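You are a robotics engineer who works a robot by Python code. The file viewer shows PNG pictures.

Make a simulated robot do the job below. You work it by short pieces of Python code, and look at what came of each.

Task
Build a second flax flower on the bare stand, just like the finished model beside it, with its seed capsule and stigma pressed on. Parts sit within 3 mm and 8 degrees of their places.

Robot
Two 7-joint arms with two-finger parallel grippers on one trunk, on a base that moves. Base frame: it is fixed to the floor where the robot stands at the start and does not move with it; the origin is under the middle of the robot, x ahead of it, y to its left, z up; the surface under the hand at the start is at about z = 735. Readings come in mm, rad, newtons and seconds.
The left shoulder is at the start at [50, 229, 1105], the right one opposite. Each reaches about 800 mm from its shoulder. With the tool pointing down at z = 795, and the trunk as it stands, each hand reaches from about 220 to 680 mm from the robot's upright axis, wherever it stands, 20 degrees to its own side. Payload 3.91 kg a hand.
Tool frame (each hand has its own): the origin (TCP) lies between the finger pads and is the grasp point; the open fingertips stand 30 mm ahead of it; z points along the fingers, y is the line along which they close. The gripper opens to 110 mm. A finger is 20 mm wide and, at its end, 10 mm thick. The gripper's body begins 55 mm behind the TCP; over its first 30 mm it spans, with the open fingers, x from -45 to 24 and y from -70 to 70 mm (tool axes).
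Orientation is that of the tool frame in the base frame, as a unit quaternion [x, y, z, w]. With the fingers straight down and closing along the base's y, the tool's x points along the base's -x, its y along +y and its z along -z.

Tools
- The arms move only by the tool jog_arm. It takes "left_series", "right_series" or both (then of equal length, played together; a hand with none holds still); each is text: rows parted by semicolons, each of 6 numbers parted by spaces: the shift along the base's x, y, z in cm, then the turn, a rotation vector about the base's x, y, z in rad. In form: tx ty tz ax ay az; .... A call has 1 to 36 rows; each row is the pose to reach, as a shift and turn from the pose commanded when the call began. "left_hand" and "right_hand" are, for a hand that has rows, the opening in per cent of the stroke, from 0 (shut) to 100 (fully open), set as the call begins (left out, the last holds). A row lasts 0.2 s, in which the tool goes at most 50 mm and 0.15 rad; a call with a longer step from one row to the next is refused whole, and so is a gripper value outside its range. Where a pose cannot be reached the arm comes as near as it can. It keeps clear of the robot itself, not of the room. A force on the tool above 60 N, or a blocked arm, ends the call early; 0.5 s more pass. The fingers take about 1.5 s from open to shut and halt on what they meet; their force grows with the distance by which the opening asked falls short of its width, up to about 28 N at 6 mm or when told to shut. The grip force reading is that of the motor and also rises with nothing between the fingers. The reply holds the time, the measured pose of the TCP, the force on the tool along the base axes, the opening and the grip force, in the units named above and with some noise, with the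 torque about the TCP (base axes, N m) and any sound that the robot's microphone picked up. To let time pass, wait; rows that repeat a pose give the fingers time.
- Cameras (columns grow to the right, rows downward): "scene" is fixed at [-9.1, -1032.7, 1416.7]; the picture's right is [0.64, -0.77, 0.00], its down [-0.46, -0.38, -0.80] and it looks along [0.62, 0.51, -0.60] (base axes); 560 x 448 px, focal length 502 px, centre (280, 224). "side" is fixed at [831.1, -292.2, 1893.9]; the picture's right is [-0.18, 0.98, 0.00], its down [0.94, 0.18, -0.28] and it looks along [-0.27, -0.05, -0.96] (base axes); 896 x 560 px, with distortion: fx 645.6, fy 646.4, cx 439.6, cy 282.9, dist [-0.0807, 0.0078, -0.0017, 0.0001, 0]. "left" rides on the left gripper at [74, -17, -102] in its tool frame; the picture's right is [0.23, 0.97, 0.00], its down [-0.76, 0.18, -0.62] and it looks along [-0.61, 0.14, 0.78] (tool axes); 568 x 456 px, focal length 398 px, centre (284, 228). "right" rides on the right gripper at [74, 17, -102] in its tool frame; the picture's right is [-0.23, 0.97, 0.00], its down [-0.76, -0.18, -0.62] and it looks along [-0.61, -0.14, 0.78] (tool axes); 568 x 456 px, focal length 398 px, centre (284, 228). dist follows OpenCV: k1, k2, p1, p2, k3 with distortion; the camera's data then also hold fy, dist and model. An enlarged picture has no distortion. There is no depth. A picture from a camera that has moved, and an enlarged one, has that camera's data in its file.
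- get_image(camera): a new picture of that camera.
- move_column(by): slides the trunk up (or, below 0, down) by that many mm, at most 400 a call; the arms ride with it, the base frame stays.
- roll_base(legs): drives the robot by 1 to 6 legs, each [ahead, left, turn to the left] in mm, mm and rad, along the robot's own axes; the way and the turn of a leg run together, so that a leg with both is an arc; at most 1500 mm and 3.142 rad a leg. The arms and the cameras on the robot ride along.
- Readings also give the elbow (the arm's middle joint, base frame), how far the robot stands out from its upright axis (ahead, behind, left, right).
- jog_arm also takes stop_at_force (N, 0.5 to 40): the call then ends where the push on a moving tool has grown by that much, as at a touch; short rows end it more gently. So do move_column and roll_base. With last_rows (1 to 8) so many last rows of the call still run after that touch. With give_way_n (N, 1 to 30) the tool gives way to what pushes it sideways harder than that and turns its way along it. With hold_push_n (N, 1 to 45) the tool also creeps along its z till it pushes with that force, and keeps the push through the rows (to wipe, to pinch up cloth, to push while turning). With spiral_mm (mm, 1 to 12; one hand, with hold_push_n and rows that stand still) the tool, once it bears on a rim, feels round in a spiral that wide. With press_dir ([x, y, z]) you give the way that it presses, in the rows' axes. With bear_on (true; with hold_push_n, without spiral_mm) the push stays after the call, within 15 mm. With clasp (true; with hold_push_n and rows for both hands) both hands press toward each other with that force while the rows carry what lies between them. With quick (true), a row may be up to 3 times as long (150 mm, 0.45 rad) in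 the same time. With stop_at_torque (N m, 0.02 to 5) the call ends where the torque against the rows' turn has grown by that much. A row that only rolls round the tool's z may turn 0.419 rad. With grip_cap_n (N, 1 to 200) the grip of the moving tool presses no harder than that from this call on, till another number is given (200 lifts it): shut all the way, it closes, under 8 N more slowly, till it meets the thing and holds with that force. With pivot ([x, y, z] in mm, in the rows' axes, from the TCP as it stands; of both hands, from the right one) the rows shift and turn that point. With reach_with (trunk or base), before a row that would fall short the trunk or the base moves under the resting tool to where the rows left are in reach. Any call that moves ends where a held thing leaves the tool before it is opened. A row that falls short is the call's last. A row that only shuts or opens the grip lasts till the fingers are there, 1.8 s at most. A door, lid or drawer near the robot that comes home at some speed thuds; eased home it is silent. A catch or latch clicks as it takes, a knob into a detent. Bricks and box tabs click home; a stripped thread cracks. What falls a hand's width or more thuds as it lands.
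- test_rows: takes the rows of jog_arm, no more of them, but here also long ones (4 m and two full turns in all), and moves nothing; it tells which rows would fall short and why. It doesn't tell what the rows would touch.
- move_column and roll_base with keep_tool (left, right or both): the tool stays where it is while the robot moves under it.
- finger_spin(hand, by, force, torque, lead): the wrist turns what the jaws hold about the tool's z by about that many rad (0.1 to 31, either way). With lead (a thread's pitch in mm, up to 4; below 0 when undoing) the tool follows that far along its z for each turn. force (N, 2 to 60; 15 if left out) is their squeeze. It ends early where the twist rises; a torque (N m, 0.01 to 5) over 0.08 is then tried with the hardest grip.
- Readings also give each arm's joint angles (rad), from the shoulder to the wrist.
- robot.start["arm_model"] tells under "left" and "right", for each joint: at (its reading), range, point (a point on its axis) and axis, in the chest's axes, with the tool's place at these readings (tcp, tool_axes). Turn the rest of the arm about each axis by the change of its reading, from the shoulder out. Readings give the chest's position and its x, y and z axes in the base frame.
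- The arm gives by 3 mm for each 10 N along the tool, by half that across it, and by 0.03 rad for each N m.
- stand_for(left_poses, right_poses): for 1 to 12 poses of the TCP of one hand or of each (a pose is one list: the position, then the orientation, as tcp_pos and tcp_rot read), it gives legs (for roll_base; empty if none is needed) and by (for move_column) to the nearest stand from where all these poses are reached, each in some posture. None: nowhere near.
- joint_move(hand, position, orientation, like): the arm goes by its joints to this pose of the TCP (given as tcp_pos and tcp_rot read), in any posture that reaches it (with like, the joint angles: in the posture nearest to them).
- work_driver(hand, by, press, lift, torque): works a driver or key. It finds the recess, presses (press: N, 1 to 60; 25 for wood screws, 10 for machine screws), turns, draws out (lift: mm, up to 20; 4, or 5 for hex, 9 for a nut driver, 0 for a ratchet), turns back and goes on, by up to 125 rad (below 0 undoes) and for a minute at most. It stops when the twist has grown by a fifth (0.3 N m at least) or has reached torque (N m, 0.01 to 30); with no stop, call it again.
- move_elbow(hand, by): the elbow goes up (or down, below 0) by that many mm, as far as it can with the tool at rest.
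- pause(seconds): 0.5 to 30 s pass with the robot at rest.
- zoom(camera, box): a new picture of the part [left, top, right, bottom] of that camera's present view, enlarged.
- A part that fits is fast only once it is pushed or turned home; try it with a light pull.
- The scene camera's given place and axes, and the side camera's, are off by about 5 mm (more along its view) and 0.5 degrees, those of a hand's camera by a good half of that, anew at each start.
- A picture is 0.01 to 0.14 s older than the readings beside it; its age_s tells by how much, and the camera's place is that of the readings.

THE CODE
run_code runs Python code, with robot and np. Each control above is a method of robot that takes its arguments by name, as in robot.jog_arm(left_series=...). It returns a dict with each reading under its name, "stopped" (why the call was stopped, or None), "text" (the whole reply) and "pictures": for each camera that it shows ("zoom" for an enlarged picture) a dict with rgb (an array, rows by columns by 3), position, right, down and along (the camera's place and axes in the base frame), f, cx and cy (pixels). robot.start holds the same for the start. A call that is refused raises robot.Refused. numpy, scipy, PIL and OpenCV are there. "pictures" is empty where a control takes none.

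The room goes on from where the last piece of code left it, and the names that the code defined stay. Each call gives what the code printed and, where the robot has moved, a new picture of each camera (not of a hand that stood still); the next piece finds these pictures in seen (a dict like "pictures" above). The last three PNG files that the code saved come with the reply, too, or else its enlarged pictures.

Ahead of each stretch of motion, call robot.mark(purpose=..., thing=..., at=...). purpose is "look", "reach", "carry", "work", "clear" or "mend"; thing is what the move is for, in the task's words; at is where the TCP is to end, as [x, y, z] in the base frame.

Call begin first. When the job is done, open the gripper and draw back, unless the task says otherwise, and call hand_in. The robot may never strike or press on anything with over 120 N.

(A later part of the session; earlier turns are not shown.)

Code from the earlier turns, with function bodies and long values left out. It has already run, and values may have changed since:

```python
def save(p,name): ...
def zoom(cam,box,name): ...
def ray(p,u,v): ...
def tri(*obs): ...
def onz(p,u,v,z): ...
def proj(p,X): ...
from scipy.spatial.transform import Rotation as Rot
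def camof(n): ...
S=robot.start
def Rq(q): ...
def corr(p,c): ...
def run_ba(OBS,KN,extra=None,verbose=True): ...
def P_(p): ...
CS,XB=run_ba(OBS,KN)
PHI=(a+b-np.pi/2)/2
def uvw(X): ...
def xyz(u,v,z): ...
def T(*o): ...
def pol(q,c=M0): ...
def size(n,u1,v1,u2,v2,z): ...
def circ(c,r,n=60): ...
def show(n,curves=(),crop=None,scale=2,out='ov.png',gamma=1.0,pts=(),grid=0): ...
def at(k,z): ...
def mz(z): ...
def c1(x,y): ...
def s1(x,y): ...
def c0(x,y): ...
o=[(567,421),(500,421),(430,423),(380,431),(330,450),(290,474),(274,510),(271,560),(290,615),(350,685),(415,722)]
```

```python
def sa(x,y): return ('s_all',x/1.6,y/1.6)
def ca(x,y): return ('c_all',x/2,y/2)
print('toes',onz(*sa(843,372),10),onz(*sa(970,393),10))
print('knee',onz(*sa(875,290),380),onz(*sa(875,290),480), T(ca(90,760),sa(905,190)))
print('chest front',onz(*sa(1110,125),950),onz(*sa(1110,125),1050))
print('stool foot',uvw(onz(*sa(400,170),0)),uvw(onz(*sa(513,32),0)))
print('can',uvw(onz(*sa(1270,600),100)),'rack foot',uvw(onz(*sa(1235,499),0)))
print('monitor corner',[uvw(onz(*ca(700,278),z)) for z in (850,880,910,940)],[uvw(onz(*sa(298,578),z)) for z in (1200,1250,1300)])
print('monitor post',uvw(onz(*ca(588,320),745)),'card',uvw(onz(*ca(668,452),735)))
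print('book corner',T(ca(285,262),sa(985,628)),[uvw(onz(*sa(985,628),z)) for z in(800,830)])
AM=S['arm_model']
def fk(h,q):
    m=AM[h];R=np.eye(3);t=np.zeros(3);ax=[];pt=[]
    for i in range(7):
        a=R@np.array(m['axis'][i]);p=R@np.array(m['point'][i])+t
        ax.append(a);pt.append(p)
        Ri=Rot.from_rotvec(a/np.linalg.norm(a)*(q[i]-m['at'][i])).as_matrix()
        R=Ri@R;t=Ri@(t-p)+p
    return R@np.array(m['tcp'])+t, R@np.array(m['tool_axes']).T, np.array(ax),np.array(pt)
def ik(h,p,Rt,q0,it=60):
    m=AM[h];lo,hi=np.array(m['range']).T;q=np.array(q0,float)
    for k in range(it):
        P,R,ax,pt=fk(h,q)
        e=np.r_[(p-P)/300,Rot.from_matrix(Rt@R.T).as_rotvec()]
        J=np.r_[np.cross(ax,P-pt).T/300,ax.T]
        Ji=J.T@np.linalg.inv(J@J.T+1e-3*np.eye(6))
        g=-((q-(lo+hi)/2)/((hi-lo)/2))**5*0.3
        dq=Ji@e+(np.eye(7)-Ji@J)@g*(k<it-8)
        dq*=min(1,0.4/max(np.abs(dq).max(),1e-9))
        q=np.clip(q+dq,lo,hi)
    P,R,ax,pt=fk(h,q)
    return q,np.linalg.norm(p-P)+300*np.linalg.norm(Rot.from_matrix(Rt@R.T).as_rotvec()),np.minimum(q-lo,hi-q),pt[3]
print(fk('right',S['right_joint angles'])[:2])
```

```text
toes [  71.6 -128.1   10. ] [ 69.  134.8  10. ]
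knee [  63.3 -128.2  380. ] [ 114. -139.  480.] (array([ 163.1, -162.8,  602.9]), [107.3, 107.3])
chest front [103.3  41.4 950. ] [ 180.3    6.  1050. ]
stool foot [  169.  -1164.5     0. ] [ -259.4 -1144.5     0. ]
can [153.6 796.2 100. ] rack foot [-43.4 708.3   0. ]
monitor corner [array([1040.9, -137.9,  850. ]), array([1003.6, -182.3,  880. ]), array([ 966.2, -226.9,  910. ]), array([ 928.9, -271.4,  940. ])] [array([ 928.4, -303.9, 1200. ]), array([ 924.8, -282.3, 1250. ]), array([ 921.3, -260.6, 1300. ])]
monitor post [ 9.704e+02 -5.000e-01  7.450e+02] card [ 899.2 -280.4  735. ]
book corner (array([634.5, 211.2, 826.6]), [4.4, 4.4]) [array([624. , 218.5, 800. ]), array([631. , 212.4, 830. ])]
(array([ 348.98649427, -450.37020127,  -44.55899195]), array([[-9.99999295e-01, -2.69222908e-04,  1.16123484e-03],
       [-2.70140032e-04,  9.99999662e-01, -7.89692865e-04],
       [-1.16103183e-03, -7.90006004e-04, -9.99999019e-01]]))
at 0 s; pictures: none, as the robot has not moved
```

```python
def RT(psi,th=0.):
    return Rot.from_euler('z',PHI+np.radians(psi)).as_matrix()@Rot.from_euler('y',-np.radians(th)).as_matrix()@np.diag([-1.,1,-1])
def tcp_for(G,R,ahead=20.): return np.asarray(G,float)-ahead*R[:,2]
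rod=uvw(XB['rodtop'])
poses={'sp_pick':((711,-10,761),45,40),'sp_pick0':((711,-10,761),-10,40),'sp_top':((601,-486,975),-10,40),'sp_bot':((601,-486,778),-10,40),
'lfA72':((545,-91,757),-72,40),'lfA90':((545,-91,757),-90,40),'lfA_top72':((601,-486,975),72,40),'lfA_bot72':((601,-486,804),72,40),'lfA_top54':((601,-486,975),54,40),
'lfB':((605,-91,762),90,0),'cal':((575,110,760),0,0),'disc':((575,-12,772),0,0),'cap':((763,159,757),0,0),'st5':((675,150,803),0,0),'P4':((770,65,812),0,0),'P1':((770,-175,812),0,0),'P0':((695,-148,765),0,-15),'rodhi':((601,-486,1040),54,0)}
for az in (36,108,-180,-108,-36): poses['pet%d'%az]=((601+70*np.cos(np.radians(az)),-486+70*np.sin(np.radians(az)),1010),az,0)
q0=np.array(S['right_joint angles'])
def evalstand(bx,by,hd,dz,show_=False):
    Rb=Rot.from_euler('z',hd).as_matrix();c=np.array([bx,by,1105+dz]);out=[]
    for k,(g,ps,th) in poses.items():
        R=RT(ps,th);p=tcp_for(xyz(*g),R)
        qq=q0.copy();qq[6]=np.clip(-np.radians(ps)*0.8,-2.8,2.8)
        q,e,m,el=ik('right',Rb.T@(p-c),Rb.T@R,qq)
        out.append((k,e,m))
        if show_: print(k,round(e,1),q.round(2),'margin',m.min().round(2),m.argmin()+1,'elbow',uvw(Rb@el+c))
    return [(k,round(e)) for k,e,m in out if e>1],[(k,m.argmin()+1,m.min().round(2)) for k,e,m in out if e<=1 and m.min()<0.15]
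for bx,by,hd,dz in [(200,0,0,0),(200,0,0,60),(230,0,0,60),(230,0,-0.33,60),(200,-50,0,60),(230,40,-0.15,60)]:
    print(bx,by,hd,dz,uvw([bx,by,0]),evalstand(bx,by,hd,dz))
evalstand(215,0,0,40,True)
```

```text
200 0 0 0 [188.9  65.6   0. ] ([('sp_pick', 35), ('sp_pick0', 136), ('lfA72', 170), ('lfA90', 172), ('cal', 194), ('cap', 346), ('st5', 223), ('P4', 150), ('P0', 2)], [('sp_top', np.int64(2), np.float64(0.14)), ('lfB', np.int64(1), np.float64(0.13)), ('disc', np.int64(1), np.float64(0.01)), ('P1', np.int64(1), np.float64(0.13)), ('pet-180', np.int64(2), np.float64(0.13))])
200 0 0 60 [188.9  65.6   0. ] ([('sp_pick', 163), ('sp_pick0', 256), ('lfA72', 249), ('lfA90', 242), ('lfA_bot72', 171), ('lfB', 38), ('cal', 280), ('disc', 95), ('cap', 414), ('st5', 291), ('P4', 226), ('P1', 20), ('P0', 107)], [])
230 0 0 60 [217.3  75.4   0. ] ([('sp_pick0', 254), ('lfA72', 278), ('lfA90', 273), ('lfB', 34), ('cal', 274), ('disc', 93), ('cap', 380), ('st5', 266), ('P4', 183), ('P0', 73)], [('sp_top', np.int64(2), np.float64(0.07)), ('P1', np.int64(1), np.float64(0.04)), ('pet-180', np.int64(2), np.float64(0.12))])
230 0 -0.33 60 [217.3  75.4   0. ] ([('sp_pick', 277), ('sp_pick0', 415), ('lfA72', 313), ('lfA90', 278), ('lfB', 172), ('cal', 440), ('disc', 251), ('cap', 594), ('st5', 480), ('P4', 430), ('P1', 180), ('P0', 243)], [('pet-180', np.int64(7), np.float64(0.12))])
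200 -50 0 60 [205.3  18.4   0. ] ([('sp_pick', 186), ('sp_pick0', 317), ('lfA72', 260), ('lfA90', 265), ('lfB', 73), ('cal', 348), ('disc', 164), ('cap', 465), ('st5', 356), ('P4', 275), ('P1', 21), ('P0', 110)], [('sp_top', np.int64(2), np.float64(0.09)), ('pet-180', np.int64(2), np.float64(0.05))])
230 40 -0.15 60 [204.2 113.2   0. ] ([('sp_pick', 179), ('sp_pick0', 272), ('lfA72', 252), ('lfA90', 234), ('lfB', 47), ('cal', 295), ('disc', 108), ('cap', 441), ('st5', 316), ('P4', 263), ('P1', 68), ('P0', 138)], [])
sp_pick 115.1 [-1.15  2.41  0.29  2.01 -0.34 -0.53  2.29] margin 0.0 1 elbow [ 601.2 -249.7 1222.4]
sp_pick0 213.7 [-1.15  2.57  0.49  2.06  0.56 -1.17  2.65] margin 0.0 1 elbow [ 613.8 -199.8 1236.7]
sp_top 0.0 [ 1.38  2.48 -1.59  2.    1.62 -0.69  0.04] margin 0.09 2 elbow [ 178.6 -399.8 1187.7]
sp_bot 0.0 [ 1.42  2.16 -2.25  1.77  0.62 -0.11  0.96] margin 0.31 3 elbow [ 262.5 -433.4 1156.4]
lfA72 235.7 [-1.15  2.57  0.68  2.23  1.25 -1.56  3.  ] margin 0.0 1 elbow [ 613.6 -197.  1239.4]
lfA90 232.1 [-1.15  2.57  0.63  2.11  1.46 -1.39  3.  ] margin 0.0 1 elbow [ 613.7 -197.7 1238.6]
lfA_top72 0.0 [ 1.65  2.01 -1.62  1.12  2.22 -1.73 -1.75] margin 0.28 6 elbow [ 314.5 -439.7 1135. ]
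lfA_bot72 0.0 [ 2.44  2.08 -2.32  0.89  1.89 -1.64 -1.97] margin 0.25 3 elbow [ 341.4 -417.7 1030.2]
lfA_top54 0.0 [ 1.78  2.16 -1.62  1.33  2.12 -1.56 -1.42] margin 0.4 2 elbow [ 269.4 -433.2 1112.2]
lfB 0.0 [-1.15  2.36  0.32  2.13  1.28 -0.62  0.06] margin 0.0 1 elbow [ 596.2 -262.7 1218.7]
cal 246.7 [-1.15  2.57  0.76  2.    1.42 -0.79  1.99] margin 0.0 1 elbow [ 613.4 -196.  1240.6]
disc 50.5 [-1.15  2.57  0.48  2.17  1.28 -0.66  1.93] margin 0.0 1 elbow [ 613.8 -200.  1236.5]
cap 372.1 [-1.15  2.57  0.77  1.34  1.98 -0.82  1.22] margin 0.0 1 elbow [ 613.4 -196.  1240.6]
st5 253.9 [-1.15  2.57  0.85  1.66  1.78 -0.89  1.53] margin 0.0 1 elbow [ 613.2 -195.  1242. ]
P4 176.6 [-1.15  2.57  0.71  1.42  2.02 -0.89  1.06] margin 0.0 1 elbow [ 613.5 -196.6 1239.8]
P1 0.0 [-1.09  2.25  0.38  1.55  2.   -0.82  0.63] margin 0.06 1 elbow [ 578.2 -293.2 1221.2]
P0 50.5 [-1.15  2.36  0.33  1.58  2.23 -0.84  0.57] margin 0.0 1 elbow [ 596.9 -261.  1219.3]
rodhi 0.0 [ 0.87  2.15 -1.    1.56  1.93 -1.53 -1.1 ] margin 0.41 2 elbow [ 307.7 -419.7 1254.2]
pet36 0.0 [ 0.68  2.01 -0.85  1.55  1.91 -1.46 -0.64] margin 0.54 6 elbow [ 358.9 -421.6 1245.1]
pet108 0.0 [ 1.02  2.2  -1.11  1.88  1.87 -1.48 -1.81] margin 0.36 2 elbow [ 279.3 -421.4 1240.5]
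pet-180 0.0 [ 0.64  2.44 -1.23  1.77  2.21 -1.16  2.79] margin 0.13 2 elbow [ 274.2 -374.2 1329.3]
pet-108 0.0 [ 0.94  2.12 -1.17  1.36  1.91 -1.49  1.51] margin 0.44 2 elbow [ 307.6 -425.2 1238.1]
pet-36 0.0 [ 0.65  1.94 -0.86  1.22  1.91 -1.51  0.34] margin 0.5 6 elbow [ 375.6 -423.5 1231.6]
at 0 s; pictures: none, as the robot has not moved
```

```python
LO,HI=np.array(AM['right']['range']).T
LO1=LO.copy();HI1=HI.copy();HI1[1]=1.5;HI1[5]=-0.1
def ik2(p,Rt,q0,lo=LO1,hi=HI1,it=70,h='right'):
    q=np.array(q0,float)
    for k in range(it):
        P,R,ax,pt=fk(h,q)
        e=np.r_[(p-P)/300,Rot.from_matrix(Rt@R.T).as_rotvec()]
        J=np.r_[np.cross(ax,P-pt).T/300,ax.T]
        Ji=J.T@np.linalg.inv(J@J.T+1e-3*np.eye(6))
        g=(np.exp(-(q-lo)/0.25)-np.exp(-(hi-q)/0.25))*0.4
        dq=Ji@e+(np.eye(7)-Ji@J)@g*(k<it-8)
        dq*=min(1,0.4/max(np.abs(dq).max(),1e-9))
        q=np.clip(q+dq,lo,hi)
    P,R,ax,pt=fk(h,q)
    return q,np.linalg.norm(p-P)+300*np.linalg.norm(Rot.from_matrix(Rt@R.T).as_rotvec()),np.minimum(q-lo,hi-q),pt[3]
def evalstand(u,v,hd,dz,show_=False):
    Rb=Rot.from_euler('z',hd).as_matrix();c=xyz(u,v,1105+dz);out=[]
    for k,(g,ps,th) in poses.items():
        R=RT(ps,th);p=tcp_for(xyz(*g),R)
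        qq=np.array([1.5,0.8,-1.3,1.6,1.5,-1.4,np.clip(-np.radians(ps)*0.8,-2.8,2.8)])
        q,e,m,el=ik2(Rb.T@(p-c),Rb.T@R,qq)
        out.append((k,e,m))
        if show_: print(k,round(e,1),q.round(2),'margin',m.min().round(2),m.argmin()+1,'elbow',uvw(Rb@el+c))
    return [(k,round(e)) for k,e,m in out if e>1],[(k,int(m.argmin()+1),float(m.min().round(2))) for k,e,m in out if e<=1 and m.min()<0.15]
for c in [(200,70,0,60),(220,70,-0.33,60),(230,100,-0.33,60),(230,100,-0.33,120),(230,130,-0.33,100),(220,20,-0.33,100),(230,100,-0.2,100)]:
    print(c,evalstand(*c))
evalstand(230,100,-0.33,100,True)
```

```text
(200, 70, 0, 60) ([('sp_top', 1174), ('sp_bot', 346), ('lfA72', 34), ('lfA90', 93), ('lfA_top72', 953), ('lfA_top54', 945), ('rodhi', 1056), ('pet36', 762), ('pet108', 1045), ('pet-180', 1041), ('pet-108', 1068), ('pet-36', 826)], [])
(220, 70, -0.33, 60) ([('sp_top', 1178), ('sp_bot', 159), ('lfA90', 41), ('lfA_top72', 26), ('cap', 108), ('rodhi', 5), ('pet108', 65), ('pet-180', 328), ('pet-108', 50)], [('lfA72', 6, 0.01)])
(230, 100, -0.33, 60) ([('sp_top', 1179), ('lfA90', 39), ('rodhi', 21), ('pet108', 108), ('pet-180', 379), ('pet-108', 49)], [('lfA72', 6, 0.0), ('lfA_top72', 2, 0.0), ('pet36', 2, 0.12)])
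(230, 100, -0.33, 120) ([('sp_top', 1180), ('sp_bot', 5), ('lfA90', 17), ('lfA_bot72', 10), ('cap', 9), ('rodhi', 51), ('pet108', 134), ('pet-180', 416), ('pet-108', 69)], [('lfA72', 6, 0.03), ('lfA_top72', 2, 0.13), ('pet36', 2, 0.11)])
(230, 130, -0.33, 100) ([('sp_top', 1191), ('sp_bot', 52), ('lfA90', 10), ('lfA_bot72', 45), ('rodhi', 26), ('pet108', 138), ('pet-180', 401), ('pet-108', 18)], [('lfA72', 6, 0.04), ('lfA_top72', 2, 0.15), ('lfA_top54', 2, 0.06), ('pet36', 2, 0.12)])
(220, 20, -0.33, 100) ([('sp_top', 665), ('sp_bot', 19), ('lfA90', 24), ('lfA_top72', 9), ('cap', 192), ('rodhi', 20), ('pet108', 42), ('pet-180', 411), ('pet-108', 97)], [('lfA72', 6, 0.01), ('st5', 2, 0.14), ('pet-36', 2, 0.14)])
(230, 100, -0.2, 100) ([('sp_top', 1166), ('sp_bot', 195), ('lfA72', 15), ('lfA90', 48), ('lfA_top72', 958), ('lfA_top54', 985), ('rodhi', 640), ('pet36', 109), ('pet108', 688), ('pet-180', 941), ('pet-108', 674), ('pet-36', 51)], [])
sp_pick 0.0 [ 0.39  0.63 -0.88  1.67  0.73 -0.76 -0.04] margin 0.66 6 elbow [ 390.9 -299.5  970. ]
sp_pick0 0.0 [ 0.72  0.49 -1.45  1.69  0.07 -1.32  1.58] margin 0.69 6 elbow [ 469.4 -257.4  994.2]
sp_top 1172.2 [-0.97  1.5  -1.21  1.64  2.86 -2.01 -2.73] margin 0.0 2 elbow [ 252.8 -436.8 1176.2]
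sp_bot 17.6 [-0.59  1.5  -0.33  1.54 -0.41 -0.1   2.08] margin 0.0 2 elbow [ 282.2 -437.6 1170.9]
lfA72 0.0 [ 0.8   0.47 -1.74  1.85  0.52 -1.99  2.79] margin 0.02 6 elbow [ 485.  -250.  1004.5]
lfA90 19.3 [ 0.76  0.43 -1.59  1.73  0.65 -2.01  2.95] margin 0.0 6 elbow [ 481.2 -239.5  994.9]
lfA_top72 0.0 [ 0.46  1.44 -0.51  0.92  2.17 -1.66 -1.84] margin 0.06 2 elbow [ 320.3 -434.7 1167.9]
lfA_bot72 0.0 [ 0.66  1.03 -0.68  0.31  1.96 -1.61 -2.24] margin 0.27 4 elbow [ 398.8 -387.6 1079.9]
lfA_top54 0.0 [-0.28  1.24  0.54  1.18  1.88 -1.59 -1.44] margin 0.26 2 elbow [ 274.2 -425.7 1113.9]
lfB 0.0 [ 0.97  0.81 -1.61  1.84  1.03 -1.25 -0.44] margin 0.67 4 elbow [ 470.2 -338.8 1076.3]
cal 0.0 [ 1.03  0.23 -1.73  1.64  1.02 -1.35  1.52] margin 0.63 2 elbow [ 542.8 -179.3 1045.6]
disc 0.0 [ 1.03  0.62 -1.7   1.9   1.   -1.32  1.39] margin 0.61 4 elbow [ 507. -292. 1068.]
cap 0.0 [ 1.1  -0.35 -1.49  0.27  1.21 -1.22  0.68] margin 0.05 2 elbow [ 534.4   -1.8 1077.9]
st5 0.0 [ 1.19  0.04 -1.67  1.24  1.24 -1.35  1.26] margin 0.44 2 elbow [ 568.  -121.2 1086.5]
P4 0.0 [ 1.23  0.13 -1.61  0.98  1.33 -1.32  0.89] margin 0.53 2 elbow [ 573.1 -148.  1101.1]
P1 0.0 [ 1.19  0.69 -1.54  1.21  1.37 -1.28  0.56] margin 0.73 6 elbow [ 516.6 -309.  1112.8]
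P0 0.0 [ 1.15  0.63 -1.66  1.2   1.52 -1.36  0.59] margin 0.65 6 elbow [ 520.4 -294.4 1096.5]
rodhi 43.9 [ 1.32  1.5  -1.18  1.46  1.55 -1.72 -1.03] margin 0.0 2 elbow [ 323.2 -436.5 1202.6]
pet36 0.0 [ 1.5   1.39 -1.43  1.4   1.55 -1.63 -0.61] margin 0.11 2 elbow [ 357.8 -429.8 1202.1]
pet108 130.7 [ 1.    1.5  -0.99  1.8   1.63 -1.57 -1.74] margin 0.0 2 elbow [ 320.6 -436.7 1193.3]
pet-180 422.3 [ 0.72  1.5  -0.88  1.9   1.9  -1.35  3.  ] margin 0.0 2 elbow [ 316.3 -436.8 1185.2]
pet-108 66.9 [ 1.13  1.5  -1.08  1.26  1.56 -1.62  1.57] margin 0.0 2 elbow [ 321.9 -436.6 1196.5]
pet-36 0.0 [ 1.57  1.33 -1.51  1.05  1.54 -1.62  0.35] margin 0.17 2 elbow [ 375.2 -424.8 1206. ]
at 0 s; pictures: none, as the robot has not moved
```

```python
for h in ('left','right'):
    P,R,ax,pt=fk(h,np.zeros(7));print(h,P.round(1),R.round(2).tolist(),ax.round(2).tolist(),pt.round(1).tolist())
```

```text
left [  50.   229.2 -800. ] [[-1.0, 0.0, -0.0], [0.0, 1.0, 0.0], [0.0, 0.0, -1.0]] [[0.0, -1.0, 0.0], [1.0, 0.0, 0.0], [0.0, 0.0, 1.0], [-0.0, -1.0, 0.0], [-0.0, 0.0, 1.0], [-0.0, -1.0, 0.0], [0.0, -0.0, 1.0]] [[50.0, 164.6, 0.0], [50.0, 229.0, 0.0], [50.0, 229.0, -93.0], [70.0, 229.0, -310.0], [49.9, 229.0, -405.9], [50.0, 229.1, -610.0], [50.0, 229.1, -665.0]]
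right [  49.9 -229.1 -800.1] [[-1.0, -0.0, -0.0], [-0.0, 1.0, 0.0], [0.0, 0.0, -1.0]] [[0.0, -1.0, 0.0], [-1.0, 0.0, 0.0], [0.0, -0.0, -1.0], [-0.0, -1.0, -0.0], [-0.0, 0.0, -1.0], [0.0, -1.0, -0.0], [-0.0, 0.0, -1.0]] [[50.0, -164.6, 0.0], [50.0, -229.0, 0.0], [50.0, -229.0, -93.0], [70.0, -229.0, -310.0], [50.0, -229.0, -406.1], [50.0, -229.1, -610.1], [50.0, -229.1, -665.1]]
at 0 s; pictures: none, as the robot has not moved
```

```python
R0_=np.diag([-1.,1,-1])
_q4=np.linspace(0.14,2.51,400)
def _wl(q4): return np.array([20,0,-310.])+Rot.from_euler('y',-q4).apply([-20,0,-300.])
_d=np.array([np.linalg.norm(_wl(q)) for q in _q4])
def aik(h,p,Rt,n=72):
    s=1 if h=='left' else -1
    w=p-190*Rt[:,2]-np.array([50,229*s,0]);d=np.linalg.norm(w)
    if d>_d[0] or d<_d[-1]: return np.zeros((0,7)),np.zeros((0,3))
    q4=np.interp(-d,-_d,_q4);wl=_wl(q4)
    Ra=Rot.align_vectors([w/d],[wl/np.linalg.norm(wl)])[0]
    ph=np.linspace(-np.pi,np.pi,n,endpoint=False)
    Ru=Rot.from_rotvec(ph[:,None]*w/d)*Ra
    e=Ru.as_euler('YXZ');q123=np.c_[-e[:,0],s*e[:,1],s*e[:,2]]
    alt=np.c_[q123[:,0]+np.pi,np.pi-q123[:,1],q123[:,2]+np.pi]
    Rw=(Ru*Rot.from_euler('y',-q4)).inv()*Rot.from_matrix(Rt@R0_)
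    e=Rw.as_euler('ZYZ');q567=np.c_[s*e[:,0],-e[:,1],s*e[:,2]]
    alt2=np.c_[q567[:,0]+np.pi,-q567[:,1],q567[:,2]+np.pi]
    Q=np.concatenate([np.c_[a,np.full(n,q4),b] for a in (q123,alt) for b in (q567,alt2)])
    Q=(Q+np.pi)%(2*np.pi)-np.pi
    el=np.tile(Ru.apply([20,0,-310.])+[50,229*s,0],(4,1))
    return Q,el
def marg(Q):
    m=np.minimum(Q-LO,HI-Q)
    return np.c_[m,np.abs(Q[:,1]-np.pi/2)]
def best(h,p,R,sign6=-1):
    Q,el=aik(h,p,R)
    if len(Q)==0: return -9,None,None
    m=marg(Q);sc=m.min(1)
    s=1 if h=='left' else -1
    ok=(Q[:,1]<np.pi/2)&(Q[:,5]*sign6>0)
    sc=np.where(ok,sc,-5);i=np.argmax(sc+0.02*m.clip(None,0.8).sum(1))
    return sc[i],Q[i],el[i]
def evalstand(h,u,v,hd,dz,show_=False,poses=poses):
    Rb=Rot.from_euler('z',PHI+np.radians(hd)).as_matrix();c=xyz(u,v,1105+dz);out={}
    for k,(g,ps,th) in poses.items():
        R=RT(ps,th);p=tcp_for(xyz(*g),R)
        sc,q,el=best(h,Rb.T@(p-c),Rb.T@R);out[k]=sc
        if show_: print(k,round(sc,2),None if q is None else (q.round(2),uvw(Rb@el+c)))
    return out
import warnings;warnings.filterwarnings('ignore')
res=[]
for h,vs in (('right',range(-40,161,40)),('left',range(-440,-239,40))):
  for u in (200,240):
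    for v in vs:
      for hd in (-20,-10,0,10,19):
        for dz in (0,80,150):
            o=evalstand(h,u,v,hd,dz);a=np.array(list(o.values()))
            res.append((np.minimum(a,0.35).clip(-0.5).sum(),h,u,v,hd,dz,{k:round(float(x),2) for k,x in o.items() if x<0.15}))
res.sort(key=lambda r:-r[0])
for h in ('right','left'):
    for r in [r for r in res if r[1]==h][:7]: print(r)
```

```text
(np.float64(7.81692239843953), 'right', 240, 80, 10, 150, {})
(np.float64(7.787346910517031), 'right', 240, 120, 10, 80, {})
(np.float64(7.765692081183594), 'right', 240, 80, 10, 80, {})
(np.float64(7.760471147995586), 'right', 240, 80, 19, 150, {})
(np.float64(7.742230121641489), 'right', 200, 80, 19, 80, {})
(np.float64(7.737377085858492), 'right', 240, 40, 19, 150, {})
(np.float64(7.6893362165597665), 'right', 240, 40, 10, 0, {})
(np.float64(7.402449295564788), 'left', 200, -360, -20, 0, {'lfA_bot72': 0.06})
(np.float64(7.401410141968553), 'left', 200, -400, -20, 0, {'lfA_bot72': 0.04})
(np.float64(7.394817387177396), 'left', 200, -360, -20, 80, {'lfA_top72': 0.1, 'lfA_bot72': 0.1})
(np.float64(7.314147617808473), 'left', 200, -400, -10, 0, {'lfA_top72': 0.12, 'lfA_bot72': 0.1})
(np.float64(7.234216825827126), 'left', 200, -320, -20, 80, {'lfA_top72': 0.07, 'lfA_bot72': 0.03, 'lfA_top54': 0.13})
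(np.float64(7.220660196648403), 'left', 200, -400, -20, 80, {'lfA_top72': 0.12, 'lfA_bot72': 0.03})
(np.float64(7.205518181959738), 'left', 240, -400, -10, 0, {'lfA_top72': 0.09, 'lfA_bot72': -0.01})
at 0 s; pictures: none, as the robot has not moved
```

```python
evalstand('right',220,76,19.1,100,True)
print()
evalstand('right',230,80,12,100,True)
def quat(R): return Rot.from_matrix(R).as_quat()
ks=['sp_pick','sp_top','sp_bot','lfA72','lfA_bot72','cal','cap','P1','pet-180','pet-36','pet-108','pet108']
r=robot.stand_for(right_poses=[list(map(float,np.r_[tcp_for(xyz(*poses[k][0]),RT(*poses[k][1:])),quat(RT(*poses[k][1:]))])) for k in ks])
print(r['text'])
r=robot.get_image(camera='right');print(r['text'],r.keys())
print(r['pictures']['right']['position'])
```

```text
sp_pick 0.64 (array([-0.1 ,  0.71, -0.37,  1.87,  0.59, -0.78,  0.03]), array([ 401.6, -312.2,  965.1]))
sp_pick0 0.64 (array([-0.01,  0.39, -0.52,  1.88, -0.3 , -1.34,  1.14]), array([ 390.3, -221.2,  913.9]))
sp_top 0.53 (array([ 2.19,  0.71,  1.77,  1.98, -1.18, -1.27, -2.36]), array([ 586.5, -267.8, 1332. ]))
sp_bot 0.65 (array([-0.49,  0.25,  1.15,  1.62,  0.94, -1.04, -0.65]), array([ 249.5, -256.1,  939.6]))
lfA72 0.24 (array([-0.36, -0.12, -0.26,  1.99, -0.89, -1.77,  1.67]), array([ 244.2, -115. ,  910.4]))
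lfA90 0.23 (array([ 1.28,  0.5 , -2.29,  1.89,  1.23, -1.55, -2.77]), array([ 635.8, -166.1, 1112.8]))
lfA_top72 0.29 (array([ 2.67,  1.12,  1.83,  1.1 , -2.49, -1.52, -2.7 ]), array([ 490.4, -377.1, 1307.3]))
lfA_bot72 0.47 (array([-0.61,  1.1 ,  0.47,  0.69,  2.08, -1.53, -2.17]), array([ 376.3, -409.1, 1086.4]))
lfA_top54 0.33 (array([ 2.64,  1.04,  1.73,  1.31, -2.21, -1.42, -2.65]), array([ 499. , -363.4, 1326. ]))
lfB 0.47 (array([ 0.33,  1.08, -0.96,  2.04,  0.87, -1.32, -0.36]), array([ 488.8, -354.8, 1057.5]))
cal 0.69 (array([ 1.06,  0.51, -1.76,  1.82,  1.  , -1.29,  1.77]), array([ 614.6, -172.9, 1063.9]))
disc 0.42 (array([ 0.99,  0.93, -1.73,  2.09,  0.93, -1.24,  1.64]), array([ 577.4, -292.1, 1091.3]))
cap 0.64 (array([ 1.12,  0.24, -1.58,  0.95,  1.27, -1.23,  1.11]), array([ 620.1,  -83.7, 1072.2]))
st5 0.77 (array([ 1.27,  0.4 , -1.77,  1.51,  1.3 , -1.24,  1.51]), array([ 639.4, -130.6, 1114.9]))
P4 0.8 (array([ 1.31,  0.57, -1.75,  1.34,  1.42, -1.21,  1.15]), array([ 638.3, -182.2, 1131.2]))
P1 0.54 (array([ 0.53,  1.03, -0.7 ,  1.53,  1.11, -1.46,  0.64]), array([ 520.3, -336.8, 1065.3]))
P0 0.55 (array([ 0.62,  1.02, -1.  ,  1.51,  1.3 , -1.46,  0.72]), array([ 530.4, -328.8, 1066.7]))
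rodhi 0.53 (array([ 2.35,  0.5 ,  1.75,  1.63, -2.31, -1.06, -2.48]), array([ 576. , -219.1, 1386.1]))
pet36 0.77 (array([ 2.01,  0.37,  1.79,  1.62, -1.99, -1.2 , -2.16]), array([ 627.3, -163.6, 1321.9]))
pet108 0.48 (array([ 1.68,  0.28,  1.57,  1.93, -1.66, -1.51,  2.52]), array([ 651.2, -127.9, 1236.7]))
pet-180 0.7 (array([ 2.1 ,  0.54,  1.63,  1.81, -1.96, -1.16,  1.22]), array([ 608.4, -218.8, 1334. ]))
pet-108 0.78 (array([ 2.08,  0.71,  1.66,  1.41, -2.04, -1.23,  0.19]), array([ 596.5, -266.8, 1311.9]))
pet-36 0.75 (array([ 2.05,  0.64,  1.78,  1.29, -2.11, -1.23, -0.83]), array([ 608.2, -244.8, 1310.6]))

sp_pick 0.69 (array([ 0.13,  0.75, -0.66,  1.82,  0.59, -0.75,  0.12]), array([ 414.3, -322.5,  974.6]))
sp_pick0 0.69 (array([ 0.05,  0.31, -0.59,  1.82, -0.32, -1.32,  1.06]), array([ 374.9, -207.7,  907.2]))
sp_top 0.52 (array([ 2.15,  0.56,  1.9 ,  1.99, -1.17, -1.23, -2.35]), array([ 574.4, -266.2, 1337.2]))
sp_bot 0.7 (array([-0.4 ,  0.29,  1.02,  1.64,  0.88, -1.06, -0.62]), array([ 246.8, -259.1,  932.3]))
lfA72 0.24 (array([-0.34, -0.16, -0.32,  1.94, -0.95, -1.72,  1.62]), array([234.4, -96.9, 910.6]))
lfA90 0.18 (array([ 1.31,  0.36, -2.31,  1.84,  1.26, -1.54, -2.82]), array([ 621.8, -169.3, 1115.4]))
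lfA_top72 0.34 (array([ 2.48,  1.04,  2.11,  1.12, -2.51, -1.49, -2.66]), array([ 477.3, -383.8, 1310.6]))
lfA_bot72 0.45 (array([-0.3 ,  1.12,  0.28,  0.71,  1.94, -1.55, -2.11]), array([ 364.9, -412.7, 1074.2]))
lfA_top54 0.4 (array([ 2.57,  0.97,  1.96,  1.32, -2.3 , -1.34, -2.58]), array([ 472.3, -375.2, 1334.8]))
lfB 0.52 (array([ 1.01,  1.01, -1.73,  1.99,  1.  , -1.14, -0.23]), array([ 527.6, -348.7, 1106.1]))
cal 0.73 (array([ 1.1 ,  0.38, -1.81,  1.76,  1.04, -1.27,  1.73]), array([ 602.1, -173.2, 1067.2]))
disc 0.48 (array([ 1.1 ,  0.78, -1.83,  2.03,  0.97, -1.23,  1.61]), array([ 570.1, -291.1, 1093.8]))
cap 0.45 (array([ 1.13,  0.05, -1.61,  0.81,  1.29, -1.23,  1.02]), array([ 600.5,  -70.8, 1072.7]))
st5 0.66 (array([ 1.18,  0.26, -1.65,  1.42,  1.21, -1.35,  1.42]), array([ 613.6, -135. , 1086.4]))
P4 0.78 (array([ 1.33,  0.4 , -1.79,  1.24,  1.45, -1.21,  1.1 ]), array([ 625.2, -175.2, 1130.3]))
P1 0.61 (array([ 0.84,  0.95, -1.09,  1.46,  1.19, -1.39,  0.65]), array([ 525. , -338.6, 1082.2]))
P0 0.66 (array([ 1.18,  0.91, -1.77,  1.44,  1.57, -1.23,  0.73]), array([ 559.3, -322.1, 1122.7]))
rodhi 0.56 (array([ 2.29,  0.38,  1.87,  1.62, -2.3 , -1.06, -2.43]), array([ 565.1, -219.5, 1384.4]))
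pet36 0.65 (array([ 2.04,  0.25,  1.9 ,  1.6 , -2.06, -1.15, -2.08]), array([ 606.9, -171. , 1333.3]))
pet108 0.43 (array([ 1.66,  0.11,  1.58,  1.92, -1.65, -1.53,  2.57]), array([ 635.9, -124.4, 1231.9]))
pet-180 0.7 (array([ 2.14,  0.4 ,  1.75,  1.81, -2.03, -1.09,  1.3 ]), array([ 586.5, -221. , 1350.8]))
pet-108 0.79 (array([ 2.04,  0.57,  1.76,  1.42, -2.06, -1.22,  0.23]), array([ 584.4, -267.3, 1314.9]))
pet-36 0.73 (array([ 1.95,  0.49,  1.83,  1.27, -2.04, -1.27, -0.81]), array([ 601.9, -242.4, 1298.9]))
legs: [[225.0, -75.0, 0.0], [0.0, 0.0, 0.262]]
by: -100.0
taken dict_keys(['stopped', 'text', 'taken', 'pictures'])
[ 273.5 -435.8 1161.4]
at 0 s; pictures: scene, side
```

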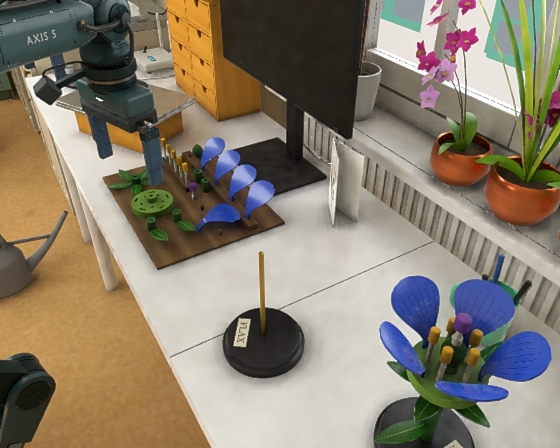

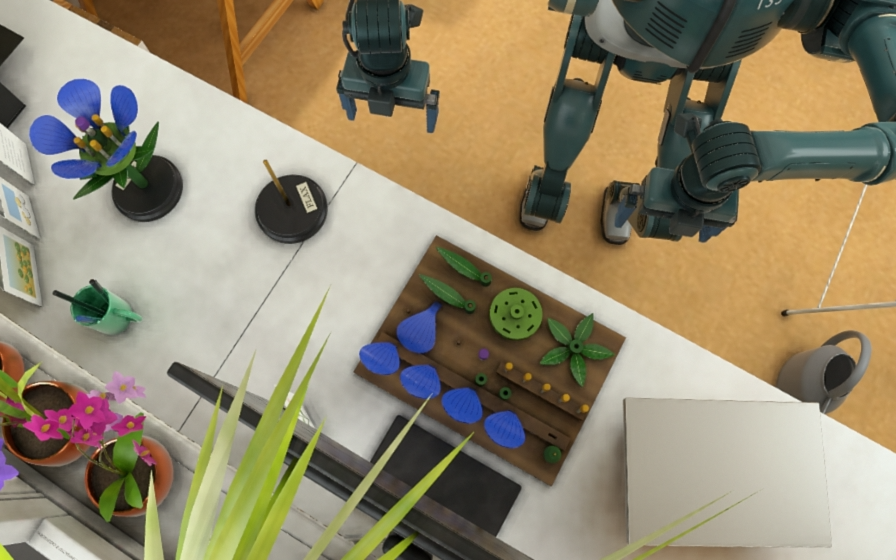

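```python
def best(h,p,R,sign6=-1):
    Q,el=aik(h,p,R)
    if len(Q)==0: return -9,None,None
    m=marg(Q);sc=m.min(1)
    s=1 if h=='left' else -1
    w=p-190*R[:,2]-np.array([50,229*s,0]);e=el-[50,229*s,0]
    out=np.cross([0,0,1],w)*s;out/=np.linalg.norm(out);dn=np.cross(out,w)*s;dn/=np.linalg.norm(dn)
    if dn[2]>0: dn=-dn
    sw=np.degrees(np.arctan2(e@out,e@dn))
    ok=(Q[:,1]<np.pi/2)&(Q[:,5]*sign6>0)&(sw>-5)&(sw<130)
    sc=np.where(ok,sc,-5);i=np.argmax(sc+0.02*m.clip(None,0.8).sum(1))
    return sc[i],np.r_[Q[i],sw[i]],el[i]
res=[]
for h,vs in (('right',range(-40,161,40)),('left',range(-440,-239,40))):
  for u in (200,240):
    for v in vs:
      for hd in (-20,-10,0,10,19):
        for dz in (0,80,160):
            o=evalstand(h,u,v,hd,dz);a=np.array(list(o.values()))
            res.append((round(np.minimum(a,0.35).clip(-0.5).sum(),2),h,u,v,hd,dz,{k:round(float(x),2) for k,x in o.items() if x<0.2}))
res.sort(key=lambda r:-r[0])
for h in ('right','left'):
    rr=[r for r in res if r[1]==h][:7]
    for r in rr: print(r)
    evalstand(*rr[0][1:6],True)
```

```text
(np.float64(6.84), 'right', 240, 80, 10, 160, {'lfA90': 0.15, 'pet-180': 0.07})
(np.float64(6.53), 'right', 240, 40, 19, 160, {'lfA72': 0.17, 'rodhi': 0.12, 'pet108': 0.15, 'pet-180': 0.05, 'pet-108': 0.17})
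(np.float64(6.48), 'right', 240, 80, 19, 160, {'lfA_bot72': 0.17, 'rodhi': 0.14, 'pet108': 0.15, 'pet-180': 0.14, 'pet-108': 0.19})
(np.float64(6.35), 'right', 240, 120, 10, 160, {'lfA90': 0.15, 'lfA_bot72': -9.0, 'pet-180': 0.17})
(np.float64(6.32), 'right', 240, 120, -10, 0, {'lfA72': 0.05, 'lfA90': -0.04, 'cap': 0.03, 'pet-180': 0.01})
(np.float64(6.29), 'right', 200, 120, 19, 160, {'lfA90': 0.19, 'lfA_bot72': -9.0, 'rodhi': 0.19, 'pet-180': 0.18})
(np.float64(6.08), 'right', 200, 80, 19, 160, {'lfA90': 0.14, 'lfA_bot72': -9.0, 'rodhi': 0.16, 'pet-180': 0.1})
sp_pick 0.89 (array([ 1.500e-01,  6.600e-01, -7.500e-01,  1.630e+00,  5.700e-01,
       -6.100e-01,  5.000e-02,  5.775e+01]), array([ 411.4, -304.6, 1016.9]))
sp_pick0 0.78 (array([ 0.16,  0.38, -0.85,  1.62, -0.3 , -1.21,  1.32, 34.44]), array([ 406.3, -226.9,  977.9]))
sp_top 0.57 (array([-0.45,  0.43,  1.14,  1.94,  0.93, -1.39, -0.37, 35.97]), array([ 245.4, -300.8, 1014.8]))
sp_bot 0.72 (array([-0.43,  0.34,  0.85,  1.46,  0.97, -0.84, -0.68, 44.37]), array([ 243.4, -271.8,  998.6]))
lfA72 0.21 (array([-0.2 ,  0.11, -0.58,  1.73, -0.65, -1.8 ,  1.97, -1.54]), array([ 288.5, -169. ,  958.7]))
lfA90 0.15 (array([  1.18,   0.25,  -2.37,   1.63,   1.22,  -1.45,  -2.85, 112.64]), array([ 611.6, -151.2, 1136.7]))
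lfA_top72 0.38 (array([-0.76,  1.19,  0.78,  1.07,  2.01, -1.63, -1.86, 82.54]), array([ 321.6, -436. , 1181.7]))
lfA_bot72 0.26 (array([ 0.18,  0.99,  0.15,  0.3 ,  1.59, -1.59, -2.35, 64.62]), array([ 423.2, -384.6, 1103.1]))
lfA_top54 0.44 (array([-0.7 ,  0.97,  0.98,  1.28,  1.79, -1.57, -1.51, 66.12]), array([ 281.4, -414.5, 1134. ]))
lfB 0.69 (array([ 0.55,  0.88, -1.29,  1.82,  0.81, -1.23, -0.41, 80.39]), array([ 481.8, -340.2, 1086.7]))
cal 0.71 (array([ 0.9 ,  0.31, -1.74,  1.59,  0.89, -1.26,  1.62, 75.7 ]), array([ 572.2, -171.8, 1074.9]))
disc 0.65 (array([ 0.86,  0.7 , -1.7 ,  1.87,  0.83, -1.21,  1.52, 83.68]), array([ 545.3, -286.9, 1100.1]))
cap 0.25 (array([ 1.02, -0.15, -1.59,  0.44,  1.26, -1.11,  0.84, 78.56]), array([ 572. ,  -27.5, 1105.3]))
st5 0.58 (array([ 1.  ,  0.18, -1.57,  1.27,  1.05, -1.32,  1.33, 74.5 ]), array([ 590.6, -125.8, 1097.8]))
P4 0.71 (array([ 1.1 ,  0.31, -1.59,  1.09,  1.24, -1.23,  1.02, 84.6 ]), array([ 607.1, -163.8, 1129.1]))
P1 0.72 (array([ 0.78,  0.84, -1.12,  1.33,  1.12, -1.29,  0.61, 79.99]), array([ 525.8, -324.1, 1114.4]))
P0 0.79 (array([  1.04,   0.78,  -1.73,   1.27,   1.52,  -1.16,   0.67, 103.24]), array([ 561.5, -303.4, 1143.8]))
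rodhi 0.24 (array([-0.89,  1.19,  1.11,  1.65,  1.34, -1.77, -1.04, 73.  ]), array([ 309. , -439. , 1195.7]))
pet36 0.29 (array([-0.51,  1.29,  0.64,  1.61,  1.32, -1.68, -0.59, 75.58]), array([ 358.5, -437.1, 1190.9]))
pet108 0.25 (array([-0.9 ,  1.08,  1.03,  1.93,  1.31, -1.74, -1.78, 73.79]), array([ 282.3, -430.5, 1175.2]))
pet-180 0.07 (array([-0.79,  0.9 ,  1.15,  1.82,  1.17, -1.89,  2.93, 61.37]), array([ 254.1, -407.8, 1132.9]))
pet-108 0.28 (array([-0.87,  1.16,  1.08,  1.43,  1.28, -1.7 ,  1.55, 72.93]), array([ 303.8, -436.7, 1188. ]))
pet-36 0.29 (array([-0.3 ,  1.28,  0.55,  1.29,  1.23, -1.71,  0.37, 69.55]), array([ 374.3, -433.3, 1183.9]))
(np.float64(7.35), 'left', 200, -360, -20, 80, {'lfA_top72': 0.06, 'lfA_bot72': 0.1, 'lfA_top54': 0.19})
(np.float64(7.28), 'left', 200, -400, -10, 0, {'lfA_top72': 0.09, 'lfA_bot72': 0.1, 'lfA_top54': 0.19})
(np.float64(7.26), 'left', 200, -360, -20, 0, {'lfA_top72': 0.1, 'lfA_bot72': 0.05})
(np.float64(7.23), 'left', 200, -320, -20, 80, {'lfA_top72': 0.07, 'lfA_bot72': 0.03, 'lfA_top54': 0.13})
(np.float64(7.18), 'left', 240, -400, -10, 80, {'lfA_top72': 0.01, 'lfA_bot72': 0.05, 'lfA_top54': 0.13})
(np.float64(7.17), 'left', 240, -400, -10, 0, {'lfA_top72': 0.06, 'lfA_bot72': -0.01, 'lfA_top54': 0.16})
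(np.float64(7.13), 'left', 240, -320, -20, 80, {'lfA_top72': 0.02, 'lfA_bot72': 0.04, 'lfA_top54': 0.1})
sp_pick 0.65 (array([-0.23,  0.42,  0.19,  1.86, -0.17, -1.36,  1.12, 35.11]), array([326.2, -25.3, 906. ]))
sp_pick0 0.69 (array([-0.41,  0.39,  0.56,  1.83,  0.7 , -0.96, -0.27, 41.6 ]), array([278.3,  -9.5, 918.4]))
sp_top 0.41 (array([  1.77,   0.19,  -1.91,   2.11,   0.99,  -1.58,   2.16, 108.91]), array([ 623.7, -227.7, 1240.9]))
sp_bot 0.49 (array([ 1.19,  0.18, -2.03,  1.79,  0.42, -1.51,  2.12, 91.52]), array([ 603.8, -224.4, 1062.3]))
lfA72 0.51 (array([-0.6 ,  0.25,  0.71,  1.94,  1.24, -1.49, -1.46, 47.49]), array([209.6, -25.7, 930.9]))
lfA90 0.5 (array([-0.65,  0.55,  0.54,  1.84,  1.44, -1.44, -1.61, 63.18]), array([248.7,  47.6, 968.8]))
lfA_top72 0.06 (array([  1.85,  -0.22,  -2.09,   1.29,   1.9 ,  -1.81,   2.94, 126.11]), array([ 569.3, -339.8, 1257.9]))
lfA_bot72 0.1 (array([ 1.19, -0.2 , -1.83,  1.  ,  1.18, -1.91,  2.89, 88.69]), array([ 557.9, -332.7, 1070.1]))
lfA_top54 0.19 (array([  1.9 ,  -0.19,  -2.08,   1.48,   1.76,  -1.73,   2.81, 126.67]), array([ 570. , -332. , 1272.9]))
lfB 0.49 (array([-3.700e-01,  9.300e-01,  2.000e-02,  2.020e+00,  8.600e-01,
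       -1.500e+00,  2.270e+00,  7.002e+01]), array([ 366. ,   88.3, 1005.4]))
cal 0.46 (array([-6.900e-01,  7.300e-01,  6.900e-01,  1.730e+00,  9.300e-01,
       -1.500e+00, -3.000e-02,  6.794e+01]), array([ 277.2,   85.2, 1003. ]))
disc 0.48 (array([-0.67,  0.8 ,  0.43,  2.03,  0.88, -1.53,  0.4 , 69.85]), array([ 294. ,   91.7, 1008.3]))
cap 0.6 (array([ 3.700e-01,  9.600e-01,  1.000e-02,  7.200e-01,  8.900e-01,
       -1.410e+00, -3.300e-01,  5.547e+01]), array([ 489.6,   49.4, 1027.3]))
st5 0.5 (array([-0.4 ,  1.04,  0.5 ,  1.36,  1.08, -1.51, -0.08, 70.05]), array([ 378.6,  107.8, 1040.4]))
P4 0.47 (array([ 0.24,  1.06, -0.11,  1.21,  1.05, -1.54,  0.08, 66.02]), array([ 470. ,   72.4, 1041.3]))
P1 0.58 (array([ 0.86,  0.99, -1.08,  1.5 ,  1.21, -1.43,  0.79, 80.61]), array([ 548.5,   22.1, 1071.7]))
P0 0.54 (array([  1.37,   1.03,  -2.01,   1.48,   1.72,  -1.14,   0.74, 113.71]), array([ 572.3,   21.5, 1142. ]))
rodhi 0.47 (array([  2.14,   0.23,  -2.04,   1.71,   2.11,  -1.22,   2.54, 125.41]), array([ 590.1, -200.2, 1342.9]))
pet36 0.62 (array([  1.95,   0.42,  -1.95,   1.68,   1.9 ,  -1.33,   2.13, 112.6 ]), array([ 619.4, -153.7, 1284.7]))
pet108 0.42 (array([ 1.69,  0.54, -1.58,  2.  ,  1.68, -1.57, -2.59, 93.25]), array([ 631.9, -123.4, 1217.2]))
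pet-180 0.6 (array([  1.9 ,   0.26,  -1.78,   1.91,   1.83,  -1.35,  -1.2 , 108.76]), array([ 618.3, -204.4, 1279.2]))
pet-108 0.5 (array([ 1.74,  0.1 , -1.66,  1.53,  1.74, -1.51, -0.12, 99.64]), array([ 617.4, -254.7, 1235.9]))
pet-36 0.58 (array([  1.82,   0.18,  -1.81,   1.39,   1.85,  -1.43,   0.88, 107.34]), array([ 619.6, -231.1, 1256.2]))
at 0 s; pictures: none, as the robot has not moved
```

```python
ST=[]
for a,b,c in [((266,180),('s_b',159,384),(277,287)),((235,145),('s_d',363,30),(247,250)),((206,113),('s_d',450,79),(219,217)),((178,81),('s_d',538,128),(192,183)),((151,50),('s_d',627,178),(165,152))]:
    q,e=T(('c_tray2',*a),b);ST.append(q);print('stamen top',q,e,'foot',uvw(onz('c_tray2',*c,754.3)))
print('stigma',T(('c_tray2',309.5,288),('s_c',759,285)),'foot',uvw(onz('c_tray2',317,362,741)))
print('anther d',size('s_d',606,180,647,180,805),'stigma d',size('s_c',733,286,785,286,780),'capsule d',size('s_d',438,391,520,391,755),'pin',size('s_d',483,391,495,391,777))
zoom('scene',[178,135,222,170],'c_cap');zoom('scene',[435,300,490,375],'c_mcap')
show('c_cap',scale=2,grid=20,gamma=0.7,out='ov1.png');show('c_mcap',scale=2,grid=20,gamma=0.6,out='ov2.png')
```

```text
stamen top [675.2  20.  811. ] [0.0, 0.0] foot [673.8  20.1 754.3]
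stamen top [675.3  56.1 811.3] [0.3, 0.3] foot [674.2  57.5 754.3]
stamen top [675.2  91.9 810.9] [0.3, 0.3] foot [674.1  92.5 754.3]
stamen top [675.3 127.7 811.2] [0.3, 0.3] foot [674.9 129.5 754.3]
stamen top [675.3 163.6 811.5] [0.4, 0.4] foot [674.4 165.1 754.3]
stigma (array([672.2, -27.8, 780.7]), [0.1, 0.1]) foot [671.7 -27.6 741. ]
anther d 14.9 stigma d 18.6 capsule d 30.6 pin 4.5
c_cap (448, 560, 3) {'position': array([   -9.1, -1032.7,  1416.7]), 'right': array([ 0.6385, -0.7696,  0.    ]), 'down': array([-0.4603, -0.3819, -0.8014]), 'along': array([ 0.6167,  0.5117, -0.5981]), 'f': 6394.7, 'cx': 1298.2, 'cy': 1134.0, 'age_s': 0.103}
c_mcap (448, 560, 3) {'position': array([   -9.1, -1032.7,  1416.7]), 'right': array([ 0.6385, -0.7696,  0.    ]), 'down': array([-0.4603, -0.3819, -0.8014]), 'along': array([ 0.6167,  0.5117, -0.5981]), 'f': 3001.2, 'cx': -810.1, 'cy': -454.0, 'age_s': 0.103}
at 0 s; pictures: c_mcap.png, ov1.png, ov2.png
```

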